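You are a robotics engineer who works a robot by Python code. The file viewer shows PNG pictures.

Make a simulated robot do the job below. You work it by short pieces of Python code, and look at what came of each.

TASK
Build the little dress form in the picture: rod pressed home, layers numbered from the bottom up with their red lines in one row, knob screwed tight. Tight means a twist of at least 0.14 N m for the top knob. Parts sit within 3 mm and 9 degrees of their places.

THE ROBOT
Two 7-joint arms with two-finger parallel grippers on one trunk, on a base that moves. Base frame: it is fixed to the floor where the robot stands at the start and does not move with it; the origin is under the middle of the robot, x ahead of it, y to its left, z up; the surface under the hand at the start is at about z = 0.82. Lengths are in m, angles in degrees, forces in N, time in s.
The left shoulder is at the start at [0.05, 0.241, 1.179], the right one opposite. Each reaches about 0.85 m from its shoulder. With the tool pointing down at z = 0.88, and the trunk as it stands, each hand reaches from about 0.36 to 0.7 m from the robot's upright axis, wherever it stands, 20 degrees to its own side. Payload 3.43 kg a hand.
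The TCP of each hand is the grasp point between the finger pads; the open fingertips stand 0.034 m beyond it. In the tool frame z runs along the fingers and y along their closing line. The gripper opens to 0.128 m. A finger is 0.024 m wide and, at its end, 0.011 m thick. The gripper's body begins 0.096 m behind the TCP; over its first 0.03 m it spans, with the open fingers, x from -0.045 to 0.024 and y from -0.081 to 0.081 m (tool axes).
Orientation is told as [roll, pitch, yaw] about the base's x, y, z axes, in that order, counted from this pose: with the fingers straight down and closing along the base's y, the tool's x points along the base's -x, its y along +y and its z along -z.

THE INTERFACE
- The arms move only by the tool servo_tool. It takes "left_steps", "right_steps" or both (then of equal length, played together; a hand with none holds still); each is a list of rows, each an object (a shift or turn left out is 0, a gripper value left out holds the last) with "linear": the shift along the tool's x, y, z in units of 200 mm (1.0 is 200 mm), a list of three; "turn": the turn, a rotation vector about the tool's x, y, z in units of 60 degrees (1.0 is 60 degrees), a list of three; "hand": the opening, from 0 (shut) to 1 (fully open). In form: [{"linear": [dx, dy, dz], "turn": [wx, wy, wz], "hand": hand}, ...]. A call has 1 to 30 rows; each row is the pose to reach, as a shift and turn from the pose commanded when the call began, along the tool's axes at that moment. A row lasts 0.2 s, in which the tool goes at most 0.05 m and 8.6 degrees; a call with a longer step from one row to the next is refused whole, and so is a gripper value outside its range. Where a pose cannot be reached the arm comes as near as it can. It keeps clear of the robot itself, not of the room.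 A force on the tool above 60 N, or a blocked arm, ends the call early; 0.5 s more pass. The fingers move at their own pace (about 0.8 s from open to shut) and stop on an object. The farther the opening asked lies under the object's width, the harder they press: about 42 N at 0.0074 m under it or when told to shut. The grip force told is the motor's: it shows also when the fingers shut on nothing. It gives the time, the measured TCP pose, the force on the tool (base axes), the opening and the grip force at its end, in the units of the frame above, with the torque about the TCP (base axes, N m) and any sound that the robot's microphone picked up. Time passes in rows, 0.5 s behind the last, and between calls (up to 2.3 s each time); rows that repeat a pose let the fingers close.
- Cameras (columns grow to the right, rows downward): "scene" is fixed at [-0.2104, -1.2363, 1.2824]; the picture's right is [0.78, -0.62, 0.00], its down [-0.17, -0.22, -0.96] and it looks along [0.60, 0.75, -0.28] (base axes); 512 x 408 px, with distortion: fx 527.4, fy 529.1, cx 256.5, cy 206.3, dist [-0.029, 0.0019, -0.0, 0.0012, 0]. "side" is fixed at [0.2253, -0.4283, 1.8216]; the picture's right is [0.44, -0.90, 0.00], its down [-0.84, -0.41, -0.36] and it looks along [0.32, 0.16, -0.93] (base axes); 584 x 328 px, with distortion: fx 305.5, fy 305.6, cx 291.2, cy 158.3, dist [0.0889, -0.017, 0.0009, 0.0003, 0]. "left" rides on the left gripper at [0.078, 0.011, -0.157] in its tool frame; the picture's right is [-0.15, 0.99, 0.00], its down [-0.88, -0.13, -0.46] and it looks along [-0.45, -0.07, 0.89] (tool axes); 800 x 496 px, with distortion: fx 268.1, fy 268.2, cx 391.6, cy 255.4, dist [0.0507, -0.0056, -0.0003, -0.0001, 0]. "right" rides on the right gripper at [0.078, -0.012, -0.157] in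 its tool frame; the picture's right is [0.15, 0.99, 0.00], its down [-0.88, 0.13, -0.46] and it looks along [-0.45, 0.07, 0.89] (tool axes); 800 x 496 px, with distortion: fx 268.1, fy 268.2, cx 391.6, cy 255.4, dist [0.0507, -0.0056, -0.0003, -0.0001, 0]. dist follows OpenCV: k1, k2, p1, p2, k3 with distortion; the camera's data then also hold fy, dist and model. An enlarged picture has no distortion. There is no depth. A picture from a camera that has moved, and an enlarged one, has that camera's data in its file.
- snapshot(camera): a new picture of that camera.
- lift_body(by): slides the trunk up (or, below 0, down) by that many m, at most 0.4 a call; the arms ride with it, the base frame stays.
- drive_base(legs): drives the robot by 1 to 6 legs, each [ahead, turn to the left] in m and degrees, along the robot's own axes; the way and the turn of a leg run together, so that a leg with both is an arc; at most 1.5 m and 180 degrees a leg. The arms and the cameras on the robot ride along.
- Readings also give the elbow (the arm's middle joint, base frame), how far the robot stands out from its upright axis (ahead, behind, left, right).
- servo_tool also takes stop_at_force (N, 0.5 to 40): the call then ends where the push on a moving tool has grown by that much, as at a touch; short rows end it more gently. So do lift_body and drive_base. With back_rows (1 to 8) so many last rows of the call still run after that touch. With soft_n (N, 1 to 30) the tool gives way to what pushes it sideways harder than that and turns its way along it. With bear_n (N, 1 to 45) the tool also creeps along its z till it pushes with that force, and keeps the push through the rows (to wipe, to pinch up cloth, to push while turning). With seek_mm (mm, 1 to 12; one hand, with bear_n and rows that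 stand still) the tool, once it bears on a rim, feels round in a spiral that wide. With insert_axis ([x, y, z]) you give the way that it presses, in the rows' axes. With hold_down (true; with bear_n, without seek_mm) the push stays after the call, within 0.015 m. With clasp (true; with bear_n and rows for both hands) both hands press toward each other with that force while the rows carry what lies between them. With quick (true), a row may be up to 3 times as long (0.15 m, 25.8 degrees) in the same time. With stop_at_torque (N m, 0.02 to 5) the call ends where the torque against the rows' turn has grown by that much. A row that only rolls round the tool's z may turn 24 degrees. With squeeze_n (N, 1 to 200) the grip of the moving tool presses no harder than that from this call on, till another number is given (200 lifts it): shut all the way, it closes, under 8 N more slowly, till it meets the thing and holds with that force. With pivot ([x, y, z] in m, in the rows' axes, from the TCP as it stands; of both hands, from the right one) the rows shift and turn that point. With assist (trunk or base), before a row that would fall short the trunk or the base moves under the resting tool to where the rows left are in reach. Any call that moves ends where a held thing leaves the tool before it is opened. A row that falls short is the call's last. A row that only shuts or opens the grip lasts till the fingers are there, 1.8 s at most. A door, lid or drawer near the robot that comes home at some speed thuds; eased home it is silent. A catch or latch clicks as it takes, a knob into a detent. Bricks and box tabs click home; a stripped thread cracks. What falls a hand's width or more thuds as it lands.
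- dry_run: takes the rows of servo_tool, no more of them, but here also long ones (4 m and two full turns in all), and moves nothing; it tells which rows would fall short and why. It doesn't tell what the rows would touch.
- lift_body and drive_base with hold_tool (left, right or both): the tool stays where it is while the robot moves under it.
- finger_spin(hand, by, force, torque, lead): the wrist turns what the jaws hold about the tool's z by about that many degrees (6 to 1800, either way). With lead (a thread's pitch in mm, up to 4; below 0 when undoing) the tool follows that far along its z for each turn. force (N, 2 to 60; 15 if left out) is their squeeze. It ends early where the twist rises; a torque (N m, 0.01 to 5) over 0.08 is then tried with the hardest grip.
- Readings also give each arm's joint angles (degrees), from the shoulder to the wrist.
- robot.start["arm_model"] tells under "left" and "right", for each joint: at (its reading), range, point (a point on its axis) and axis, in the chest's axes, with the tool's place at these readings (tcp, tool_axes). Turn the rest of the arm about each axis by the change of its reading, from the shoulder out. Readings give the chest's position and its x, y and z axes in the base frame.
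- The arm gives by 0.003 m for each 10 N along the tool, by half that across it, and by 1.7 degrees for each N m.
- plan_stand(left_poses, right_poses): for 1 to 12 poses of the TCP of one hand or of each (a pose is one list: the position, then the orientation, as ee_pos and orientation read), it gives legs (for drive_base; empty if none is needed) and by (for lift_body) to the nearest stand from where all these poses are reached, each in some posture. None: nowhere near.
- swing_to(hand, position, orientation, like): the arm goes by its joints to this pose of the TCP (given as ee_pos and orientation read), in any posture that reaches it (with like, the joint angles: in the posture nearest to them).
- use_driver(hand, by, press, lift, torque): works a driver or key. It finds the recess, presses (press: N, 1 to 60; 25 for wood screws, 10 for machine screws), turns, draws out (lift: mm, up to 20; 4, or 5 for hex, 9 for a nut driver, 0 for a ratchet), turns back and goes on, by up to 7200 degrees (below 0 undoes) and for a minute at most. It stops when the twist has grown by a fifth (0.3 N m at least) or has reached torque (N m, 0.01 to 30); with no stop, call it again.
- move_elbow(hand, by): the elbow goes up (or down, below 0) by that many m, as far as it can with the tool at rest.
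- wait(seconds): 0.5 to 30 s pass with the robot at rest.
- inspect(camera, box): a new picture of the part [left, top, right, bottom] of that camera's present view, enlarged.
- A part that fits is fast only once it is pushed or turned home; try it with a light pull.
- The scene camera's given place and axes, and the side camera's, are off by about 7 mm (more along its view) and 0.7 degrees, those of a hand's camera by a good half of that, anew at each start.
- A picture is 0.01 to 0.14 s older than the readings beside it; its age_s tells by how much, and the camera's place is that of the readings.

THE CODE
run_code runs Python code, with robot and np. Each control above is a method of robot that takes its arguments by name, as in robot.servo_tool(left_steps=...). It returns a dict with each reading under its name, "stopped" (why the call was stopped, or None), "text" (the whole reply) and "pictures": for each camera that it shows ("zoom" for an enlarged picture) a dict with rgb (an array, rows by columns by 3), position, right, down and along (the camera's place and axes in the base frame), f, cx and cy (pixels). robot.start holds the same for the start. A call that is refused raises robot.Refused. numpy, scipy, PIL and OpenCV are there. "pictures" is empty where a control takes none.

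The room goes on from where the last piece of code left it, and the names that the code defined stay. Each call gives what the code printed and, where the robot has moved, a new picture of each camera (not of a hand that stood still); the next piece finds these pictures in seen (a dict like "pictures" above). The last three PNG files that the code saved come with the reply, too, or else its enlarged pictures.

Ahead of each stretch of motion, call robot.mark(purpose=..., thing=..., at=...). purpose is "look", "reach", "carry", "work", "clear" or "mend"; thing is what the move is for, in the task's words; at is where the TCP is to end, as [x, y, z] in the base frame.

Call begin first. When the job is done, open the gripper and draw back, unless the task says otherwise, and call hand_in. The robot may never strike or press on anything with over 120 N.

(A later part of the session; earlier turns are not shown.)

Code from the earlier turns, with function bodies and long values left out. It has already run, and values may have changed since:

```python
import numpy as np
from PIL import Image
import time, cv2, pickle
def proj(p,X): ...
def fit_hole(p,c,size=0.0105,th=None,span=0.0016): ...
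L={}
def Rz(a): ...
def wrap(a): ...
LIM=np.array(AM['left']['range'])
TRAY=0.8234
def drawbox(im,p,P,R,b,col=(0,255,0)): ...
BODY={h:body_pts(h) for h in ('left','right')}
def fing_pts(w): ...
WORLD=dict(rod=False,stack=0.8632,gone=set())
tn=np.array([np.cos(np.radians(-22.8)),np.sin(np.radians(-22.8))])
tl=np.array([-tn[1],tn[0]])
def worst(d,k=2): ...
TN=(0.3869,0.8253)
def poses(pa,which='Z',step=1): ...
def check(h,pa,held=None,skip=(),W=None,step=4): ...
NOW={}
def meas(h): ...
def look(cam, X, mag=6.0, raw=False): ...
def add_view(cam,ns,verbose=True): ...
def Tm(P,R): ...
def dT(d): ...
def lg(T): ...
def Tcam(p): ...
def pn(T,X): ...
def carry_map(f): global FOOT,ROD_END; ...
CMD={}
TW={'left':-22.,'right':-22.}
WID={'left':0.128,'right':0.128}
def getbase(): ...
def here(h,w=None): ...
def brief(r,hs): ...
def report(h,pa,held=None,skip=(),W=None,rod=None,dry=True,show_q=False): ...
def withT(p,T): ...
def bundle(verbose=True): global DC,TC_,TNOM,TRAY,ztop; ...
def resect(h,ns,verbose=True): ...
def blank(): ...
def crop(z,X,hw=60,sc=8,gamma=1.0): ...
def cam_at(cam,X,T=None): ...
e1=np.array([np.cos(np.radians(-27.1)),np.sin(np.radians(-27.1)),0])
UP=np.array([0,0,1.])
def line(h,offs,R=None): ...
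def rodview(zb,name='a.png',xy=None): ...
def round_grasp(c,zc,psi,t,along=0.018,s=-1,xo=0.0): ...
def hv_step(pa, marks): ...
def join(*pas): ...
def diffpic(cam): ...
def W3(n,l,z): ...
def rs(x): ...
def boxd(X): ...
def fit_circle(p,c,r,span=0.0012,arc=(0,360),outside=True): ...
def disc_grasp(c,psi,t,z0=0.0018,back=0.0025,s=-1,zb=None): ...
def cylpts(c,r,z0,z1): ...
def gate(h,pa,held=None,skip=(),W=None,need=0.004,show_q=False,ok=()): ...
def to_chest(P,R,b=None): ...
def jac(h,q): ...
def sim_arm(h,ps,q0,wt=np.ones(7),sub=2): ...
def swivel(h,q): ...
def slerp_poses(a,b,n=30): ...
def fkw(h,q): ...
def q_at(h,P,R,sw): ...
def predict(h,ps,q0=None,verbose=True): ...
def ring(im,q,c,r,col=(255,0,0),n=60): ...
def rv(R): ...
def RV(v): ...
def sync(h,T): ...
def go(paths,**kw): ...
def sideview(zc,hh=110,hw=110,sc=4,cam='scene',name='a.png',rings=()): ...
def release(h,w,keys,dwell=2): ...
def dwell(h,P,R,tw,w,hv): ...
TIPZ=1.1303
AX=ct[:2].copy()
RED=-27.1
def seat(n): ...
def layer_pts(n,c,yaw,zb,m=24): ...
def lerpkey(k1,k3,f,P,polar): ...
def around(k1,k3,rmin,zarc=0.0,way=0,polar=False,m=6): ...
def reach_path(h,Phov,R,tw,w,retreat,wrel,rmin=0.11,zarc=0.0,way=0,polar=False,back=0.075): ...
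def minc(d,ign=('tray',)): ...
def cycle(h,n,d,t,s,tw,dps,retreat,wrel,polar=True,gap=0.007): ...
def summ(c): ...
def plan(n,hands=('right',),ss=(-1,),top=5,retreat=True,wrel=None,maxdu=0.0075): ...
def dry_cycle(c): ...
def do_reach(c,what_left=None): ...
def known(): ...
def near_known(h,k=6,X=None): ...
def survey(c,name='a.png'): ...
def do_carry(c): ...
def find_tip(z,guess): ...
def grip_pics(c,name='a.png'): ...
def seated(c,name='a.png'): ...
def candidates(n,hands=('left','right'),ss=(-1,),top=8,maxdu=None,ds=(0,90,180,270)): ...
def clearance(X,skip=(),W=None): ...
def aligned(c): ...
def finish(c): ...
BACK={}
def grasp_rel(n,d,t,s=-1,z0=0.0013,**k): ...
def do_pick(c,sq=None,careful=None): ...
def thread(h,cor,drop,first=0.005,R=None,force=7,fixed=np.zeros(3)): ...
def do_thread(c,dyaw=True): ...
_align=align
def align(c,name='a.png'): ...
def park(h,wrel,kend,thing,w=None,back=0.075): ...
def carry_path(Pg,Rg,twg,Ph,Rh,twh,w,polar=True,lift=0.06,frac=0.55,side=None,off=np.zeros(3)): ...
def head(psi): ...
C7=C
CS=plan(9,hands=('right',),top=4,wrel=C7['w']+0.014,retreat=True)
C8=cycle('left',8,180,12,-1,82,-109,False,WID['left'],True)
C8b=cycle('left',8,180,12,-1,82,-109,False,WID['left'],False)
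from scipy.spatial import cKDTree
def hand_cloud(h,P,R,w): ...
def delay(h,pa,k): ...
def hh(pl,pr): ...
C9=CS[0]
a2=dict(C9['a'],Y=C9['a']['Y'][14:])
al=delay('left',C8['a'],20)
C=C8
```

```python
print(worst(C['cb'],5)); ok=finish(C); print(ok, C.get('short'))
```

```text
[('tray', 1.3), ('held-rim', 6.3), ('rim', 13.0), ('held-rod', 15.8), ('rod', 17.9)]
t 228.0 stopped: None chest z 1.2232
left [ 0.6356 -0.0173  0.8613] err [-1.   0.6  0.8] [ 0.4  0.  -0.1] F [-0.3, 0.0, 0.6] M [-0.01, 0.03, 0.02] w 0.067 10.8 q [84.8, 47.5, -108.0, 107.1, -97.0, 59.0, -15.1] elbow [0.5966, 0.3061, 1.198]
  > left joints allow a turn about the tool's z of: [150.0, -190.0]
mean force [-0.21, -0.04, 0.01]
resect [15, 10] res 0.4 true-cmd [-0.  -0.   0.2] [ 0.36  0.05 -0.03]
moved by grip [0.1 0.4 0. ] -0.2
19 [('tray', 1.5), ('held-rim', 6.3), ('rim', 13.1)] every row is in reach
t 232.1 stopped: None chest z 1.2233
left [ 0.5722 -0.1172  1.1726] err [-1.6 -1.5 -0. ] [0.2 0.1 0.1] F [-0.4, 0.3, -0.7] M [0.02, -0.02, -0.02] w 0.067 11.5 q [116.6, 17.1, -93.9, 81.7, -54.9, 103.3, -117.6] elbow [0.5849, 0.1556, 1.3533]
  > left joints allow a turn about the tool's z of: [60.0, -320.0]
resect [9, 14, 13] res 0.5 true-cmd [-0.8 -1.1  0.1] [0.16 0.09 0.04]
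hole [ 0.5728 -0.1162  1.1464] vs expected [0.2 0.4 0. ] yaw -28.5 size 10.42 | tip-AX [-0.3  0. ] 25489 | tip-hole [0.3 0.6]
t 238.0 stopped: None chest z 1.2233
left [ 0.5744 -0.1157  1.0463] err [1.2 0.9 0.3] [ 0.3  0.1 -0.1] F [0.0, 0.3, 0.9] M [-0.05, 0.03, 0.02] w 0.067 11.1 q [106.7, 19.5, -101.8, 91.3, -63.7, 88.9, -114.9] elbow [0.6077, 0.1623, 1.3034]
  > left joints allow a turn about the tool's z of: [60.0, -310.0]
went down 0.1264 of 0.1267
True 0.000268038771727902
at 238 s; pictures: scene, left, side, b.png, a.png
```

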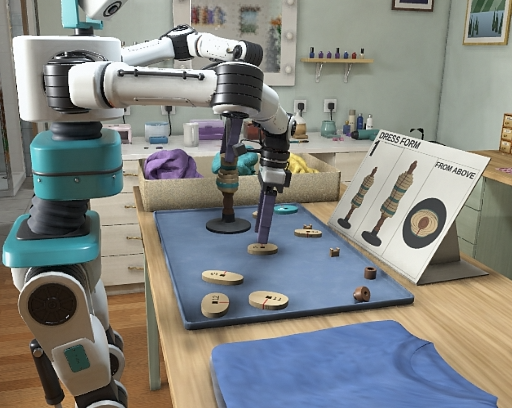

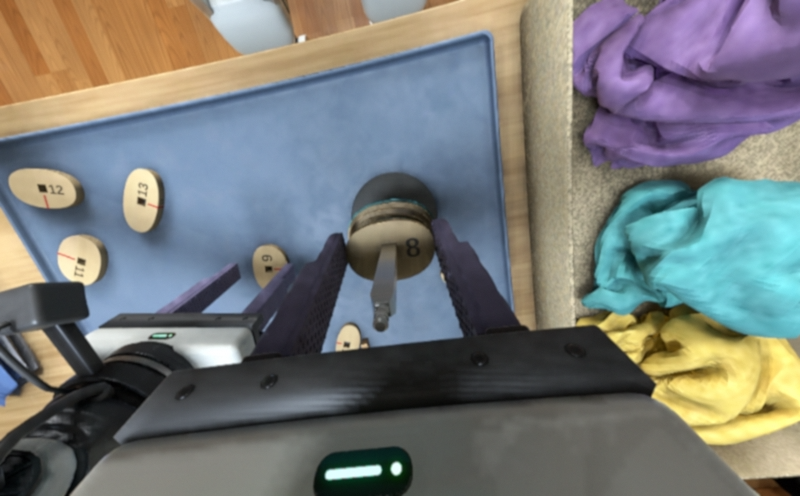

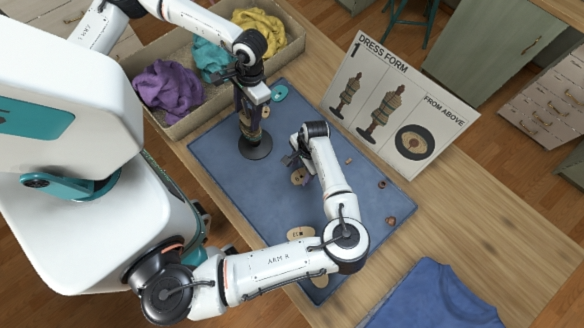

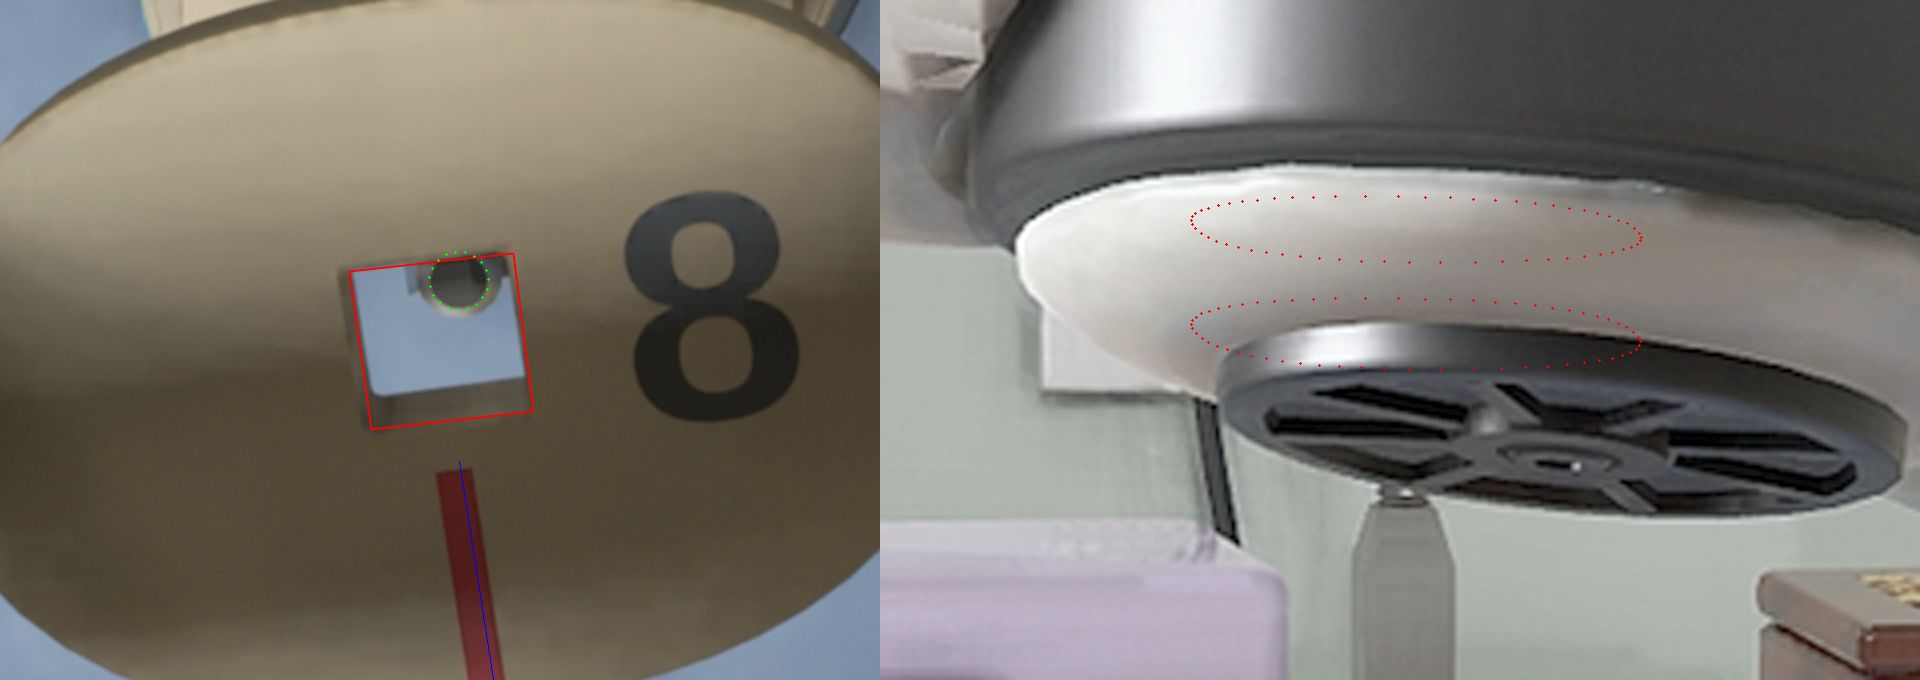

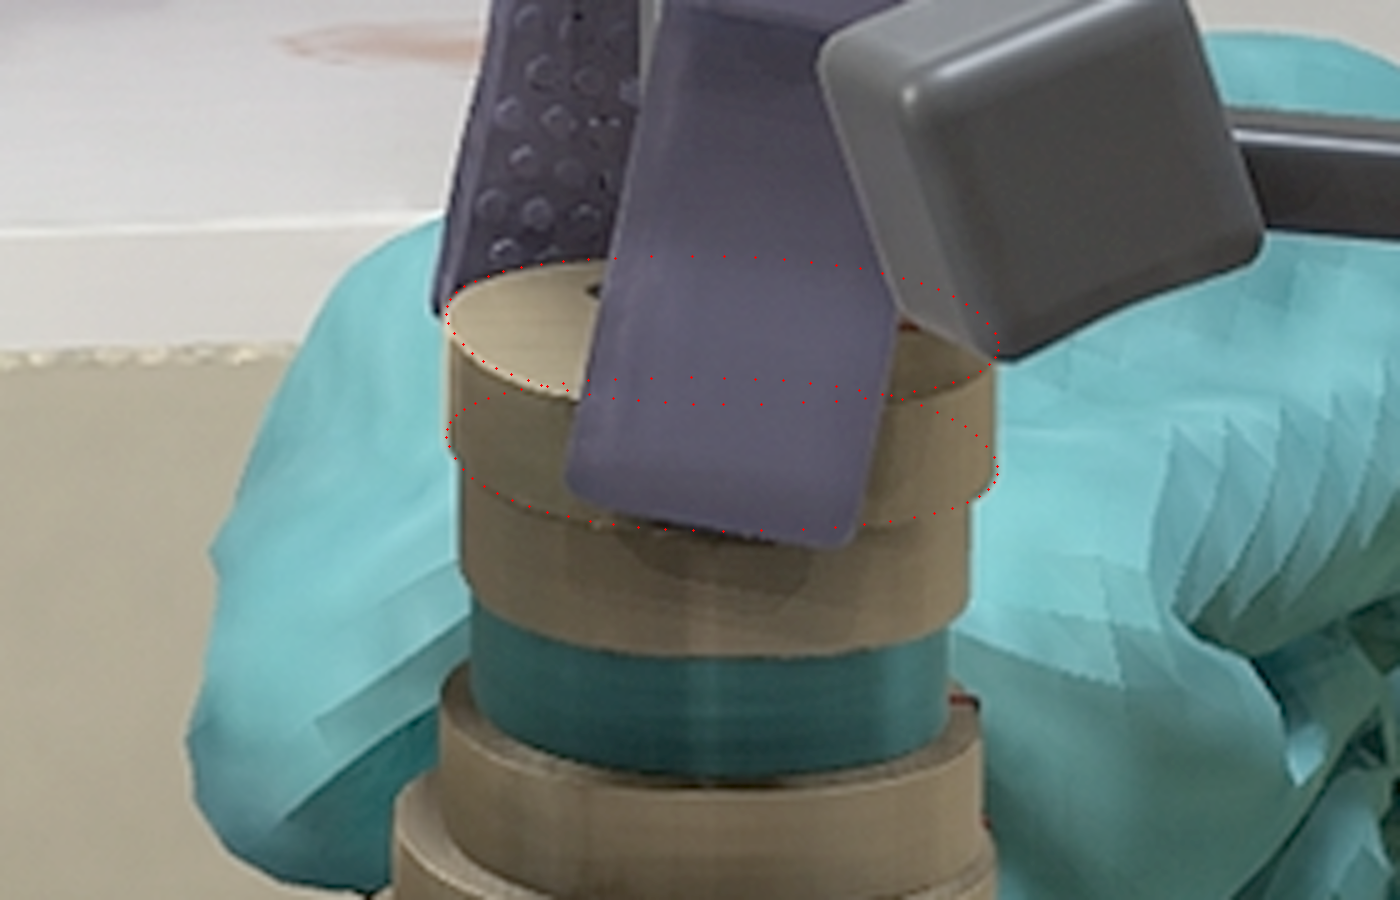

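```python
WORLD['stack']=seat(9)
for d in (0,90,180,270):
    for t in (0,8,15,22):
        for s in (-1,1):
            P,R,w=grasp_rel(10,d,t,s); print(d,t,s,round(w,4),worst(clearance(fing_pts(w)@R.T+P,(10,),WORLD),3),worst(clearance(BODY['left']@R.T+P,(10,),WORLD),2))
```

```text
0 0 -1 0.074 [('tray', 1.3), ('rim', 3.6), (15, 22.7)] [('box', 63.3), ('card', 94.5)]
0 0 1 0.074 [('tray', 1.3), ('rim', 3.6), (15, 22.7)] [('box', 52.7), ('stack', 105.3)]
0 8 -1 0.074 [('tray', 1.3), ('rim', 4.1), (15, 22.7)] [('box', 77.1), ('card', 90.2)]
0 8 1 0.074 [('tray', 1.3), ('rim', 4.1), (15, 22.7)] [('box', 67.8), ('card', 93.1)]
0 15 -1 0.074 [('tray', 1.3), ('rim', 4.7), (15, 22.7)] [('card', 79.5), ('box', 87.3)]
0 15 1 0.074 [('tray', 1.3), ('rim', 4.7), (15, 22.7)] [('box', 79.2), ('card', 79.5)]
0 22 -1 0.074 [('tray', 1.3), ('rim', 4.5), (15, 22.7)] [('card', 63.9), ('stack', 100.2)]
0 22 1 0.074 [('tray', 1.3), ('rim', 4.5), (15, 22.7)] [('card', 63.9), ('box', 94.4)]
90 0 -1 0.058 [('tray', 1.3), ('rim', 1.6), ('box', 34.9)] [('box', 38.2), ('stack', 79.7)]
90 0 1 0.058 [('tray', 1.3), ('rim', 1.6), ('box', 34.9)] [('box', 38.2), ('card', 93.3)]
90 8 -1 0.058 [('tray', 1.3), ('rim', 2.1), ('box', 33.4)] [('box', 34.6), ('card', 79.7)]
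90 8 1 0.058 [('tray', 1.3), ('rim', 2.1), ('box', 33.4)] [('box', 34.6), ('card', 79.7)]
90 15 -1 0.058 [('tray', 1.3), ('rim', 2.3), ('box', 31.7)] [('box', 29.5), ('card', 75.7)]
90 15 1 0.058 [('tray', 1.3), ('rim', 2.3), ('box', 31.7)] [('box', 29.5), ('card', 75.7)]
90 22 -1 0.058 [('tray', 1.3), ('rim', 2.1), ('box', 29.6)] [('box', 22.7), ('card', 75.7)]
90 22 1 0.058 [('tray', 1.3), ('rim', 2.1), ('box', 29.6)] [('box', 22.7), ('card', 75.7)]
180 0 -1 0.074 [('tray', 1.3), ('rim', 3.6), (15, 22.7)] [('box', 52.7), ('stack', 105.3)]
180 0 1 0.074 [('tray', 1.3), ('rim', 3.6), (15, 22.7)] [('box', 63.3), ('card', 94.5)]
180 8 -1 0.074 [('tray', 1.3), ('rim', 2.9), (15, 22.7)] [('box', 39.3), ('stack', 109.6)]
180 8 1 0.074 [('tray', 1.3), ('rim', 2.9), (15, 22.7)] [('box', 50.8), ('card', 103.2)]
180 15 -1 0.074 [('tray', 1.3), ('rim', 2.1), (15, 22.7)] [('box', 27.9), ('stack', 113.8)]
180 15 1 0.074 [('tray', 1.3), ('rim', 2.1), (15, 22.7)] [('box', 40.4), ('card', 113.7)]
180 22 -1 0.074 [('tray', 1.3), ('rim', 2.3), (15, 22.7)] [('box', 14.2), ('stack', 121.1)]
180 22 1 0.074 [('tray', 1.3), ('rim', 2.3), (15, 22.7)] [('box', 26.2), ('stack', 121.1)]
270 0 -1 0.058 [('tray', 1.3), ('rim', 1.6), ('box', 34.9)] [('box', 38.2), ('card', 93.3)]
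270 0 1 0.058 [('tray', 1.3), ('rim', 1.6), ('box', 34.9)] [('box', 38.2), ('stack', 79.7)]
270 8 -1 0.058 [('rim', 0.9), ('tray', 1.3), ('box', 35.0)] [('box', 40.7), ('stack', 106.4)]
270 8 1 0.058 [('rim', 0.9), ('tray', 1.3), ('box', 35.0)] [('box', 40.7), ('stack', 58.6)]
270 15 -1 0.058 [('rim', 0.5), ('tray', 1.3), ('box', 35.3)] [('box', 38.6), ('stack', 88.8)]
270 15 1 0.058 [('rim', 0.5), ('tray', 1.3), ('box', 35.3)] [('box', 38.6), ('stack', 43.2)]
270 22 -1 0.058 [('rim', 0.7), ('tray', 1.3), ('box', 36.1)] [('box', 36.1), ('stack', 68.8)]
270 22 1 0.058 [('rim', 0.7), ('tray', 1.3), ('box', 36.1)] [('stack', 30.0), ('box', 36.1)]
at 238 s; pictures: none, as the robot has not moved
```

```python
BACK[10]=0.016
for t in (0,3):
    P,R,w=grasp_rel(10,180,t,-1); print(t,worst(clearance(fing_pts(w)@R.T+P,(10,),WORLD),3))
print(TW, L[10]['yaw'])
for pol in (True,False):
    C10=cycle('left',10,180,2,-1,77,float(wrap(RED-L[10]['yaw'])),True,C8['w']+0.014,pol); print(summ(C10),C10['wo'])
print(np.round(C10['a']['Z'],3),C10['a']['hv'])
def armpts(h,q):
    p=fkw(h,q)[2]; s=np.linspace(0,1,12)[:,None]; return np.vstack([p[1]+s*(p[3]-p[1]),p[3]+s*(p[5]-p[3]),p[5]+s*(p[6]-p[5])])
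def aa(ql,qr): return round(cKDTree(armpts('left',ql)).query(armpts('right',qr))[0].min(),3)
ql,_=predict('left',poses(C10['a'])); qr,_=predict('right',[(C9['Pg'],C9['Rg'])]+poses(C9['b'])+[(C9['Ph']-0.11*UP,C9['Rh'])])
print([aa(ql[-1],q) for q in qr]); print([aa(q,NOW['right_joint angles']) for q in ql])
print(hh(poses(C10['a']),[CMD['right']])); print(hh(poses(C10['a'])[-1:],poses(C9['b'])+[(C9['Ph']-0.11*UP,C9['Rh'])]))
print(go({'left':C10['a']},dry=True))
```

```text
0 [('tray', 1.3), ('rim', 4.3), (15, 22.7)]
3 [('tray', 1.3), ('rim', 4.3), (15, 22.7)]
{'left': np.float64(-25.81364094469777), 'right': np.float64(-33.8464410609647)} 76.97595212344305
left d180 t2 s-1 tw77 dps-104 pol1 rows 20+18 | reach m19 j6 clr 4 rod 0.154| fing 4.3 | carry m16 j6 rod 0.174 [('rim', 4.3), ('held-rim', 13.5)]| down [('rod', 32.3)] sw 108 q [112, 22, -102, 99, -68, 84, -111] 0.07871286463475981
left d180 t2 s-1 tw77 dps-104 pol0 rows 20+18 | reach m19 j6 clr 4 rod 0.154| fing 4.3 | carry m16 j6 rod 0.174 [('rim', 4.3), ('held-rim', 13.5)]| down [('rod', 32.3)] sw 108 q [112, 22, -102, 99, -68, 84, -111] 0.07871286463475981
[[  0.573  -0.117   1.046   5.163  10.448 -25.814   0.   ]
 [  0.573  -0.117   1.046   5.163  10.448 -25.814   0.   ]
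 [  0.58   -0.12    1.05    5.163  10.448 -25.814   0.082]
 [  0.602  -0.131   1.063   5.159  10.448 -25.797   0.082]
 [  0.631  -0.145   1.077   4.974  10.443 -24.958   0.082]
 [  0.666  -0.157   1.075   3.635  10.337 -18.752   0.082]
 [  0.692  -0.164   1.063   2.047  10.013 -10.929   0.082]
 [  0.707  -0.164   1.05    0.606   9.464  -3.059   0.082]
 [  0.714  -0.16    1.038  -0.644   8.723   4.81    0.082]
 [  0.718  -0.155   1.025  -1.68    7.832  12.68    0.082]
 [  0.72   -0.148   1.013  -2.486   6.836  20.55    0.082]
 [  0.725  -0.139   1.001  -3.055   5.78   28.419   0.082]
 [  0.735  -0.126   0.988  -3.387   4.709  36.289   0.082]
 [  0.747  -0.116   0.976  -3.491   3.669  44.159   0.082]
 [  0.758  -0.11    0.963  -3.383   2.699  52.029   0.082]
 [  0.77   -0.106   0.951  -3.085   1.838  59.899   0.082]
 [  0.782  -0.102   0.938  -2.63    1.117  67.743   0.08 ]
 [  0.793  -0.098   0.92   -2.107   0.58   74.967   0.079]
 [  0.796  -0.097   0.896  -1.959   0.458  76.85    0.079]
 [  0.796  -0.097   0.889  -1.949   0.451  76.976   0.079]] [np.float64(0.640625), None, None, None, None, np.float64(0.614944254959061), None, None, None, None, None, None, None, None, None, None, None, None, None, None]
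{'margin': 19, 'joint': np.int64(6), 'row': np.int64(5), 'arm_rod': np.float64(0.154), 'elbow_z': np.float64(1.22), 'sw': 115, 'q': [91, 14, -117, 48, -69, 69, -50], 'step': 11}
{'margin': 26, 'joint': np.int64(6), 'row': np.int64(11), 'arm_rod': np.float64(0.169), 'elbow_z': np.float64(1.21), 'sw': 117, 'q': [116, 7, -107, 92, -63, 70, -8], 'step': 13}
[np.float64(0.338), np.float64(0.338), np.float64(0.338), np.float64(0.338), np.float64(0.335), np.float64(0.333), np.float64(0.334), np.float64(0.336), np.float64(0.34), np.float64(0.346), np.float64(0.354), np.float64(0.361), np.float64(0.346), np.float64(0.317), np.float64(0.293), np.float64(0.28), np.float64(0.277), np.float64(0.224)]
[np.float64(0.224), np.float64(0.224), np.float64(0.224), np.float64(0.227), np.float64(0.236), np.float64(0.246), np.float64(0.254), np.float64(0.26), np.float64(0.264), np.float64(0.267), np.float64(0.269), np.float64(0.276), np.float64(0.288), np.float64(0.3), np.float64(0.309), np.float64(0.317), np.float64(0.325), np.float64(0.334), np.float64(0.336), np.float64(0.337)]
[0.08  0.08  0.076 0.071 0.073 0.079 0.088 0.102 0.115 0.129 0.142 0.16
 0.169 0.173 0.174 0.173 0.175 0.179 0.175 0.173]
[0.18  0.174 0.169 0.166 0.164 0.165 0.161 0.155 0.154 0.154 0.157 0.154
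 0.147 0.142 0.139 0.137 0.098]
every row is in reach
at 238 s; pictures: scene, side
```

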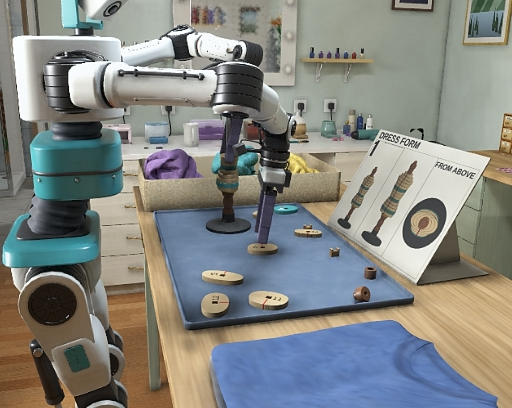

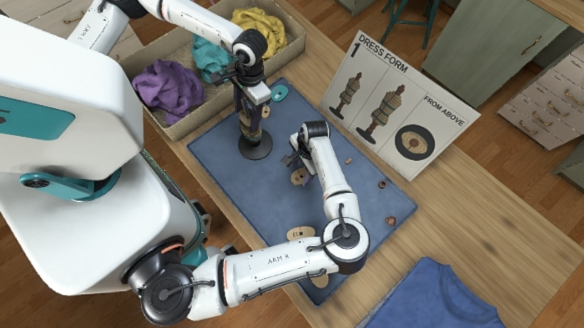

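```python
C10=cycle('left',10,180,2,-1,77,float(wrap(RED-L[10]['yaw'])),True,0.0785,True); C10['wo']=0.0785; C10['sq']=13
C10['a']['hv']=[0.0785/0.128]+[None]*(len(C10['a']['Z'])-1)
ck=check('left',C10['a'],W=WORLD,step=4); print(worst(ck,4)); assert minc(ck,('tray',))>0.003
assert go({'left':C10['a']},dry=True)=='every row is in reach'
robot.mark(purpose='reach',thing='layer 10',at=C10['Pg'].tolist())
r=go({'left':C10['a']},squeeze_n=200)
C=C9; survey(C); print(dry_cycle(dict(C,a=line('right',[0*UP]))))
```

```text
[('stack', 3.9), ('rod', 11.3), ('rim', 19.5), (10, 20.8)]
t 242.7 stopped: None chest z 1.2211
left [ 0.7949 -0.096   0.8879] err [-1.1  1.2 -1.2] [ 0.1  0.2 -0.2] F [0.9, -0.1, -0.2] M [-0.01, -0.01, 0.0] w 0.0781 0.0 q [90.2, 14.1, -115.5, 48.1, -70.5, 70.5, -50.3] elbow [0.6114, 0.1282, 1.2132]
  > left joints allow a turn about the tool's z of: [120.0, -230.0]
resect [9, 13, 15] res 0.8 true-cmd [-0.4  1.9  1.6] [ 0.12  0.07 -0.14]
layer 9 offset [ 0.  -0.1  0. ] dyaw -0.15 size 10.79 width 0.0661 wanted 0.066
every row is in reach
at 243 s; pictures: scene, left, side, a.png
```

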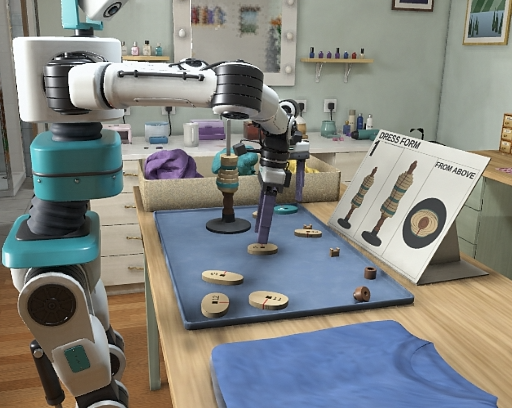

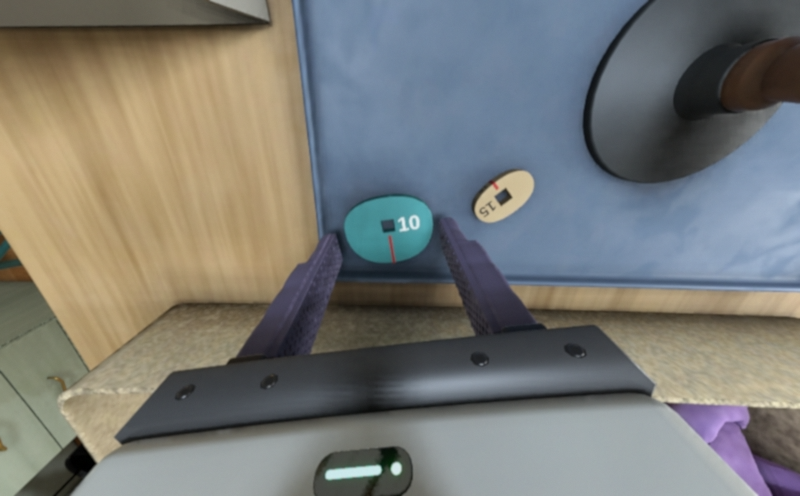

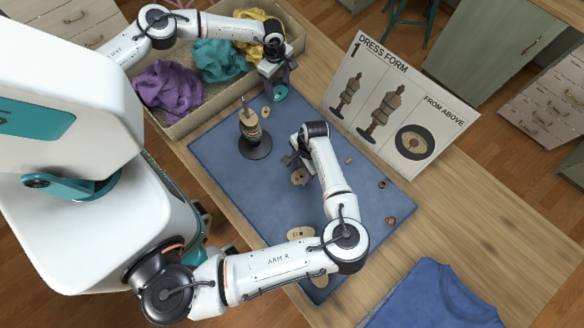

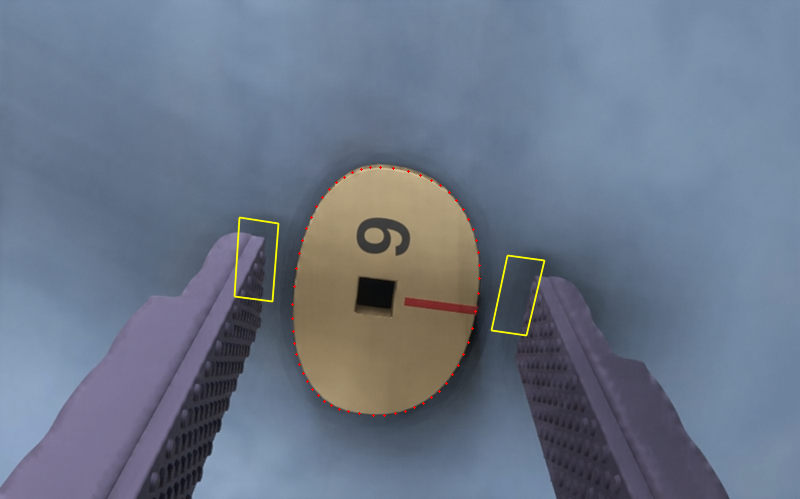

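```python
ok=finish(C); print(ok, C.get('short'))
```

```text
t 245.6 stopped: None chest z 1.221
right [ 0.5347 -0.3142  0.8602] err [ 0.1 -0.5  0.1] [-0.   0.1 -0. ] F [-0.1, -0.4, -0.5] M [-0.02, -0.02, 0.0] w 0.0511 20.7 q [87.8, 30.0, -110.1, 89.3, -83.7, 71.5, -111.1] elbow [0.3281, -0.4873, 1.2041]
  > right joints allow a turn about the tool's z of: [290.0, -60.0]
mean force [0.14, -0.19, 0.33]
resect [13, 15] res 0.1 true-cmd [-0.2 -0.5 -0.4] [ 0.15  0.09 -0.13]
moved by grip [-0.1 -0.4  0. ] 0.2
16 [('tray', 0.9), ('held-rod', 15.3), ('rod', 17.7)] every row is in reach
t 249.2 stopped: None chest z 1.2234
right [ 0.5754 -0.1171  1.1717] err [-0.3  0.2  0.1] [0.  0.4 0.1] F [0.4, -1.0, 0.2] M [0.01, -0.02, 0.03] w 0.0511 20.8 q [123.6, 6.7, -99.0, 82.3, -54.5, 82.7, -12.2] elbow [0.3578, -0.3683, 1.3916]
  > right joints allow a turn about the tool's z of: [220.0, -170.0]
resect [15, 14] res 0.4 true-cmd [ 0.2 -0.5  0.3] [ 0.01  0.34 -0.01]
hole [ 0.5739 -0.1146  1.1466] vs expected [0.4 1.5 0. ] yaw -27.4 size 9.09 | tip-AX [-0.2 -0.9] 40384 | tip-hole [-0.7 -1.9]
t 254.6 stopped: None chest z 1.2216
right [ 0.5763 -0.1165  1.0585] err [0.6 2.6 2.5] [0.2 0.4 0.2] F [-2.2, 2.8, 2.2] M [0.08, 0.03, 0.0] w 0.0511 20.3 q [115.4, 7.0, -107.1, 91.2, -63.0, 69.2, -8.2] elbow [0.3795, -0.3786, 1.3483]
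  > right joints allow a turn about the tool's z of: [210.0, -170.0]
went down 0.1134 of 0.1159
True 0.0025404593891306393
at 255 s; pictures: scene, right, side, b.png, a.png
```

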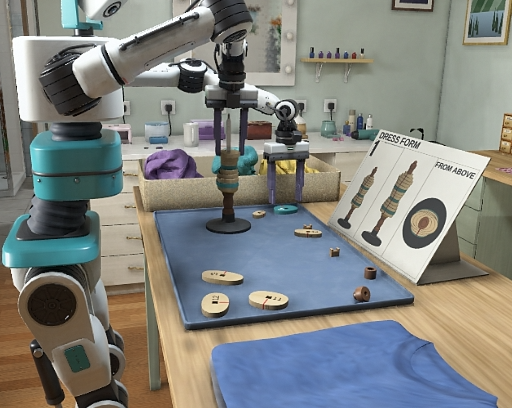

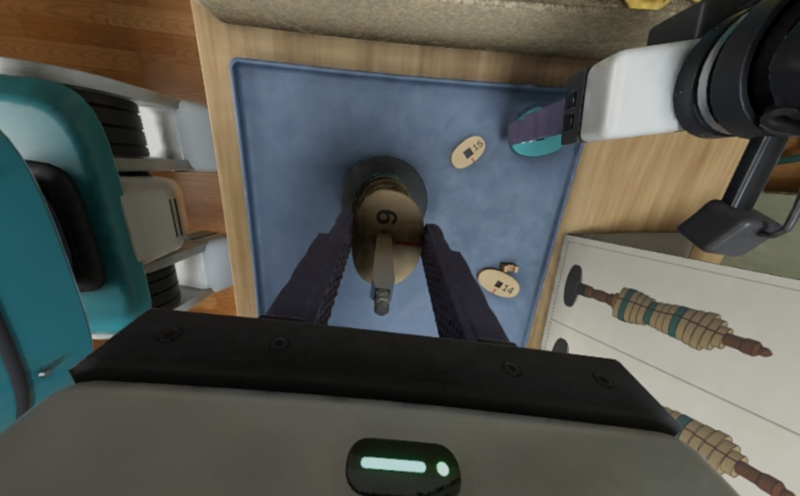

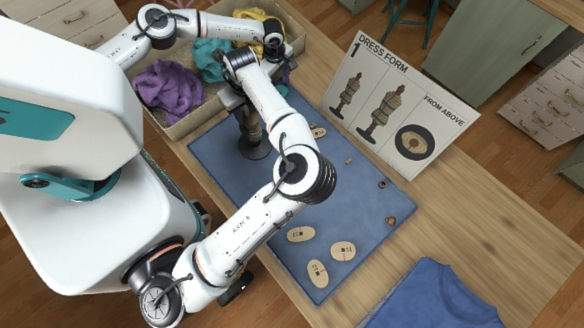

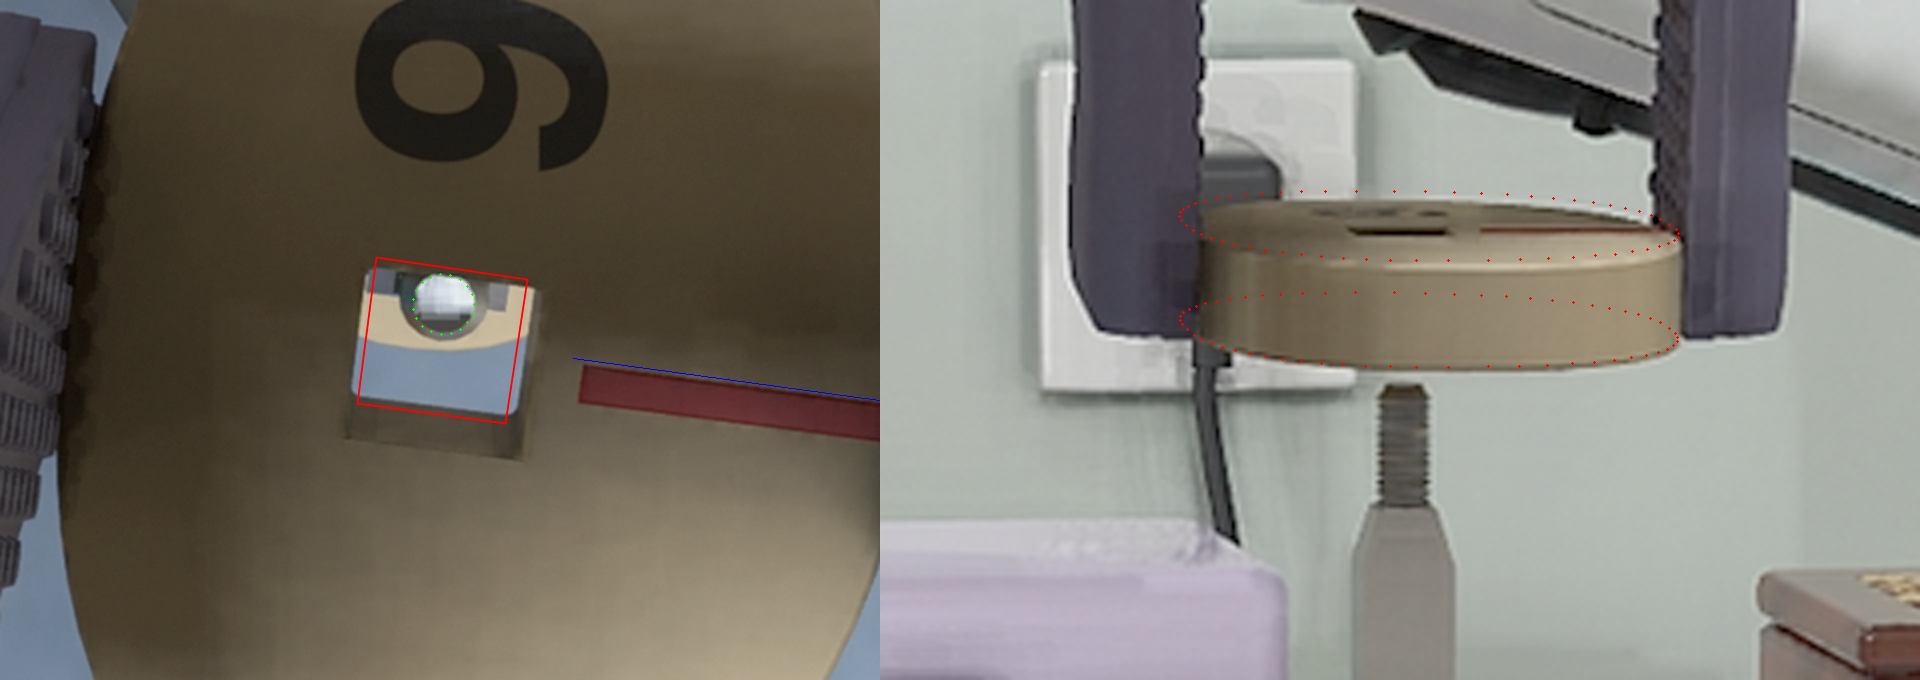

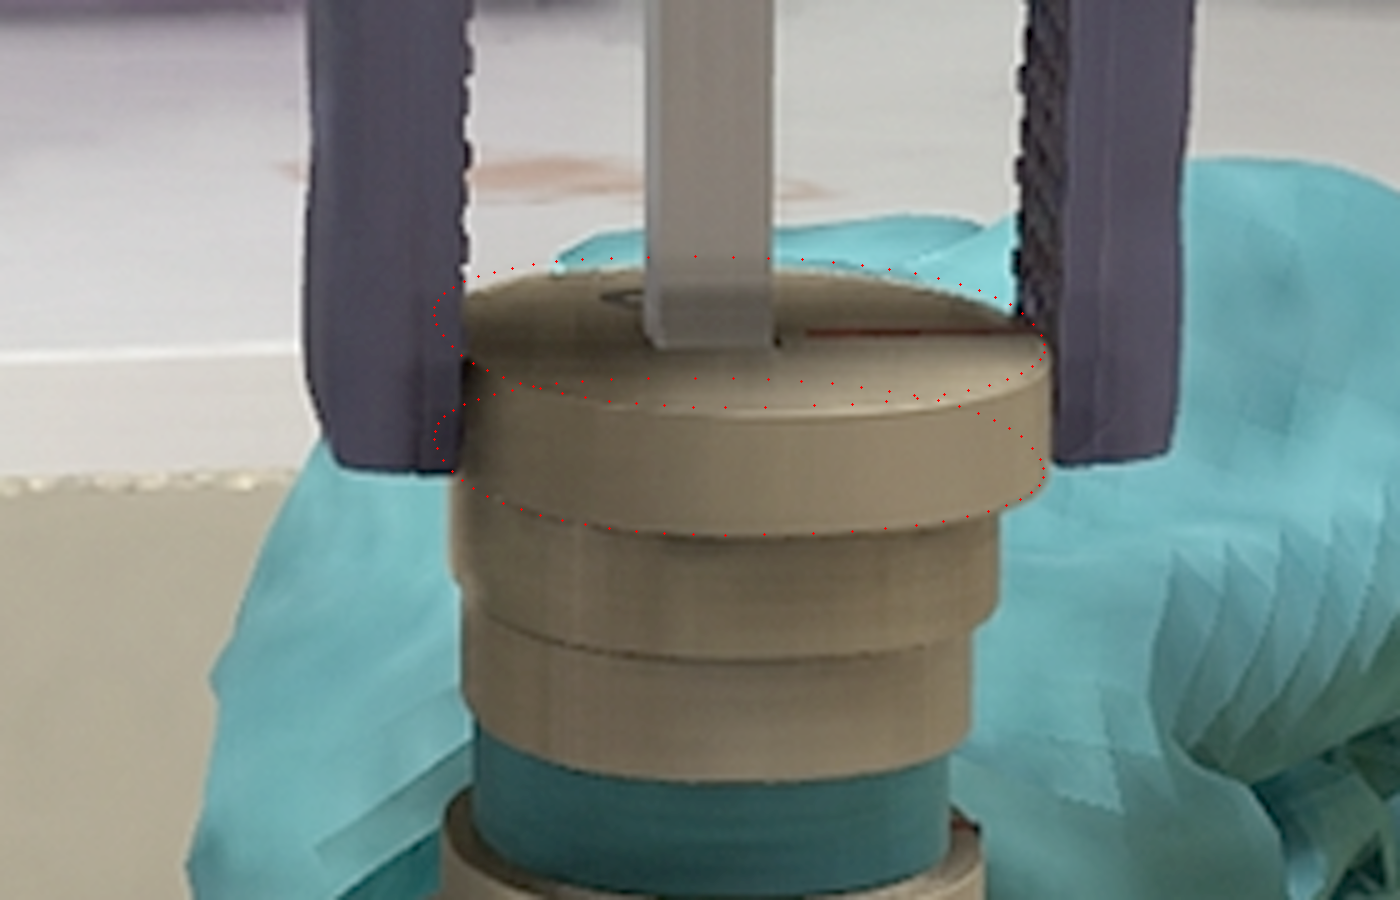

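```python
def align(c,name='a.png'):
    _align(c,name); h=c['h']; Hh=Tm(*CMD[h])@c['hole']
    cc,yaw,tip=c['al']; c['slip']=cc-Hh[:3,3]; c['slip']=np.where(np.abs(c['slip'])>0.001,c['slip'],0)
_fh=fit_hole
def _align(c,name='a.png'):
    h,n=c['h'],c['n']; T=resect(h,near_known(h,5)); sync(h,T); Hh=T@c['hole']; c0=Hh[:3,3]
    z=cam_at(h,c0,T@TC_[h]); cc,th,size,cor=fit_hole(z,c0); yaw=RED+(np.degrees(th)-RED+45)%90-45
    c['fit_ok']=abs(size-0.0106)<0.0005
    if not c['fit_ok']: print('hole fit poor',round(size*1000,2),((cc-c0)*1000).round(1)); cc=c0; size=0.0106
    tip,sc=find_tip(z,np.r_[AX,TIPZ]); c['al']=(cc,yaw,tip)
    print('hole',cc.round(4),'vs expected',((cc-c0)*1000).round(1),'yaw',round(yaw,1),'size',round(size*1000,2),'| tip-AX',((tip[:2]-AX)*1000).round(1),round(sc),'| tip-hole',((tip[:2]-cc[:2])*1000).round(1))
    q=crop(z,cc,(220,170),2,0.8); im=q['rgb']; drawbox(im,q,cc,Rz(yaw),((-size/2,size/2),(-size/2,size/2),(0,0)),(255,0,0)); ring(im,q,tip,0.002,(0,255,0),20)
    a,b=proj(q,[cc+0.008*e1,cc+0.03*e1]).astype(int); cv2.line(im,tuple(a.tolist()),tuple(b.tolist()),(0,0,255),1)
    X=np.r_[AX,TIPZ+0.004]; q2=crop(look('scene',X),X,(130,85),4,0.7); im2=q2['rgb']
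    for a in proj(q2,layer_pts(n,cc,yaw,cc[2]-0.011,60)): cv2.circle(im2,(int(a[0]),int(a[1])),1,(255,0,0),-1)
    Image.fromarray(np.hstack([im,im2])).save(name)
def finish(c):
    if not do_pick(c): print('PICK DOUBTFUL'); return False
    return finish2(c)
def finish2(c):
    r=do_carry(c)
    if r['stopped']: return False
    align(c,'b.png')
    if not aligned(c) or not c['fit_ok']: print('NOT ALIGNED / CHECK'); return False
    r=do_thread(c); seated(c); return True
WORLD['stack']=seat(10)
CS=plan(11,hands=('right',),top=3,wrel=C9['w']+0.014,retreat=True)
# rim beside layer 10
T=resect('left',near_known('left')); 
p=withT(robot.inspect(camera='left',box=[290,170,423,290])['pictures']['zoom'],T@TC_['left']); im=p['rgb'].copy(); c=C10
for sy in (-1,1): drawbox(im,p,c['Pg'],c['Rg'],((-0.012,0.012),(sy*c['wo']/2,sy*(c['wo']/2+0.011)),(0.034,0.034)),(255,255,0))
for z_,col in ((TRAY,(0,255,0)),(0.836,(255,0,0))):
    for off in ((0,0.006) if z_>0.83 else (0,)):
        b0=L[10]['c'][:2]@tl
        for b in np.linspace(b0-0.04,b0+0.04,30):
            a=proj(p,[np.r_[(TN[1]+off)*tn+b*tl,z_]])[0]; cv2.circle(im,(int(a[0]),int(a[1])),1,col,-1)
for a in proj(p,layer_pts(10,L[10]['c'],L[10]['yaw'],TRAY,60)[60:]): cv2.circle(im,(int(a[0]),int(a[1])),1,(255,0,255),-1)
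Image.fromarray(im).save('a.png'); print(im.shape)
```

```text
0 28.8 right d90 t8 s-1 tw-239 dps122 pol1 rows 23+22 | reach m-1 j3 clr 3 rod 0.163| fing 16.9 | carry m-3 j3 rod 0.186 [('held-rod', 15.7), ('rim', 16.9)]| down [('rod', 24.5)] sw 120 q [119, 7, -108, 91, -59, 70, -10]
1 28.8 right d90 t8 s-1 tw-239 dps122 pol0 rows 23+22 | reach m-1 j3 clr 3 rod 0.163| fing 16.9 | carry m-3 j3 rod 0.186 [('held-rod', 15.4), ('rim', 16.9)]| down [('rod', 24.5)] sw 119 q [119, 7, -107, 91, -60, 70, -9]
2 25.3 right d90 t15 s-1 tw-239 dps122 pol1 rows 23+22 | reach m-2 j3 clr 3 rod 0.163| fing 15.7 | carry m-3 j3 rod 0.189 [('rim', 15.7), ('held-rod', 15.7)]| down [('rod', 24.5)] sw 119 q [120, 12, -109, 96, -59, 62, -10]
3 25.3 right d90 t15 s-1 tw-239 dps122 pol0 rows 23+22 | reach m-2 j3 clr 3 rod 0.163| fing 15.7 | carry m-3 j3 rod 0.189 [('held-rod', 15.1), ('rim', 15.7)]| down [('rod', 24.5)] sw 117 q [118, 12, -107, 96, -60, 63, -10]
4 17.8 right d180 t8 s-1 tw-149 dps122 pol1 rows 17+22 | reach m13 j3 clr 3 rod 0.163| fing 24.0 | carry m11 j3 rod 0.186 [('held-rod', 15.7), ('rod', 17.4)]| down [('rod', 37.0)] sw 113 q [113, 1, -103, 77, -57, 86, -103]
5 17.8 right d180 t8 s-1 tw-149 dps122 pol0 rows 17+22 | reach m13 j3 clr 3 rod 0.163| fing 24.0 | carry m11 j3 rod 0.186 [('held-rod', 15.4), ('rod', 17.3)]| down [('rod', 37.0)] sw 113 q [112, 1, -102, 77, -58, 86, -103]
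resect [10, 15] res 0.4 true-cmd [ 0.   1.5 -0.9] [ 0.17  0.13 -0.14]
(499, 800, 3)
at 255 s; pictures: a.png
```

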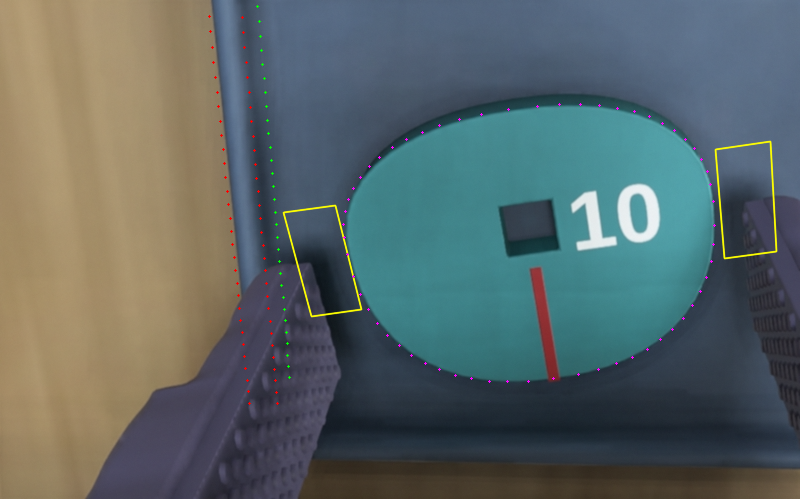

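```python
print(LIM)
for i in (0,2,4):
    c=CS[i]; print(i,go({'right':c['a']},dry=True),'|',dry_cycle(c)); qs,o=predict('right',poses(c['a'])+[(c['Pg'],c['Rg'])]); print(worst(check('right',c['a'],W=WORLD,step=4),4))
```

```text
[[ -66.  170.]
 [ -23.  147.]
 [-147.  147.]
 [   2.  144.]
 [-164.  164.]
 [-115.  115.]
 [-172.  172.]]
0 every row is in reach | every row is in reach
{'margin': -3, 'joint': np.int64(3), 'row': np.int64(23), 'arm_rod': np.float64(0.163), 'elbow_z': np.float64(1.26), 'sw': 117, 'q': [119, 72, -150, 115, -105, 56, 82], 'step': 7}
[('stack', 5.8), ('rod', 20.8), (11, 21.5), ('rim', 24.8)]
2 every row is in reach | every row is in reach
{'margin': -3, 'joint': np.int64(3), 'row': np.int64(23), 'arm_rod': np.float64(0.163), 'elbow_z': np.float64(1.25), 'sw': 115, 'q': [118, 74, -150, 121, -119, 57, 92], 'step': 8}
[('stack', 5.8), ('rod', 20.8), (11, 21.4), ('rim', 26.8)]
4 every row is in reach | every row is in reach
{'margin': 11, 'joint': np.int64(3), 'row': np.int64(17), 'arm_rod': np.float64(0.163), 'elbow_z': np.float64(1.23), 'sw': 110, 'q': [109, 79, -136, 108, -91, 56, -27], 'step': 8}
[('stack', 5.8), ('rod', 20.8), (11, 21.5), ('rim', 28.4)]
at 255 s; pictures: scene, side
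```

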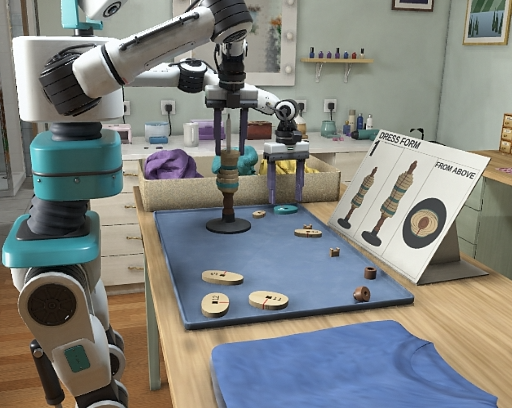

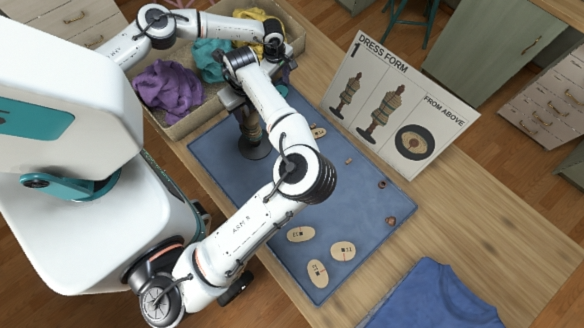

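```python
C11=CS[0]
robot.mark(purpose='reach',thing='layer 11',at=C11['Pg'].tolist())
r=go({'right':C11['a']},squeeze_n=200)
C=C10; survey(C); print(dry_cycle(dict(C,a=line('left',[0*UP]))))
```

```text
t 260.1 stopped: None chest z 1.2165
right [ 0.3704 -0.5306  0.8887] err [-1.1  2.  -1.4] [-0.2  0.3 -0. ] F [-0.4, 1.3, -0.6] M [0.0, 0.01, 0.01] w 0.0697 0.1 q [107.0, 79.2, -127.5, 117.2, -105.4, 68.4, 77.6] elbow [0.0784, -0.5605, 1.2259]
  > right joints allow a turn about the tool's z of: [90.0, -250.0]
resect [10, 15] res 0.4 true-cmd [ 0.2  1.3 -1.3] [ 0.18  0.14 -0.16]
layer 10 offset [-0.  0.  0.] dyaw 0.22 size 10.74 width 0.0781 wanted 0.0785
every row is in reach
at 260 s; pictures: scene, right, side, a.png
```

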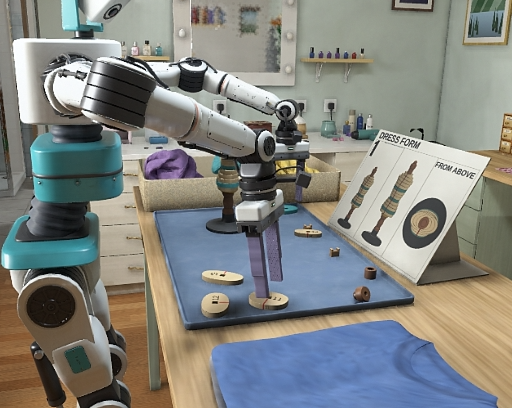

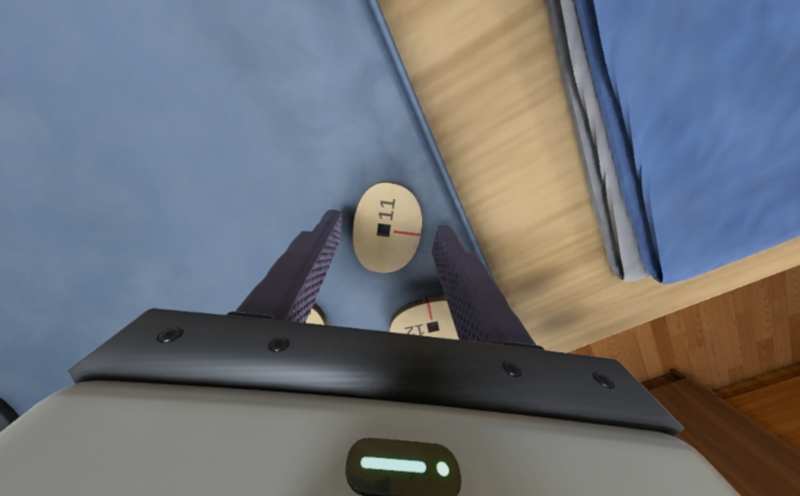

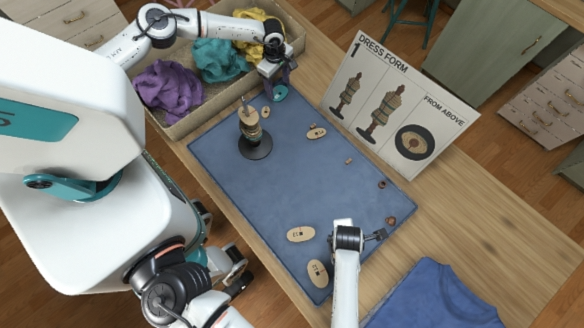

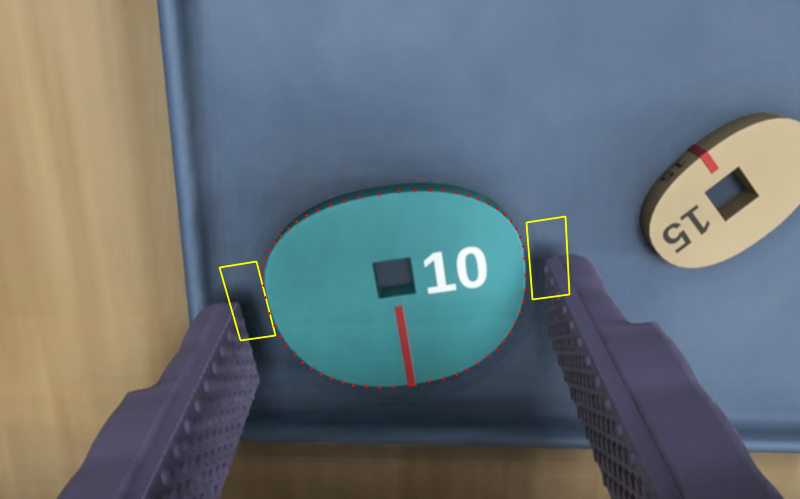

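```python
ok=do_pick(C); print(ok); grip_pics(C) if 'grip_pics' in globals() else None
```

```text
t 261.8 stopped: None chest z 1.2165
left [ 0.7957 -0.0972  0.8595] err [-0.3 -0.   0.4] [ 0.3  0.2 -0.2] F [0.2, 0.3, 0.4] M [0.0, 0.0, -0.01] w 0.0781 0.1 q [88.2, 12.1, -118.2, 45.0, -68.5, 67.9, -51.9] elbow [0.609, 0.1197, 1.1976]
  > left joints allow a turn about the tool's z of: [120.0, -230.0]
t 263.0 stopped: None chest z 1.2165
left [ 0.7954 -0.0975  0.8611] err [-0.6 -0.3  2. ] [0.1 0.4 0.1] F [-0.1, -0.2, 0.1] M [-0.02, -0.01, 0.01] w 0.073 10.1 q [88.2, 12.2, -118.2, 45.0, -68.5, 67.9, -51.7] elbow [0.6119, 0.1177, 1.1947]
  > left joints allow a turn about the tool's z of: [120.0, -230.0]
mean force [-0.01, -0.07, 0.04]
resect [15] res 0.2 true-cmd [ 1.  -0.1  1.1] [0.08 0.3  0.21]
moved by grip [1. 0. 0.] 0.3
True
at 263 s; pictures: scene, left, side, a.png
```

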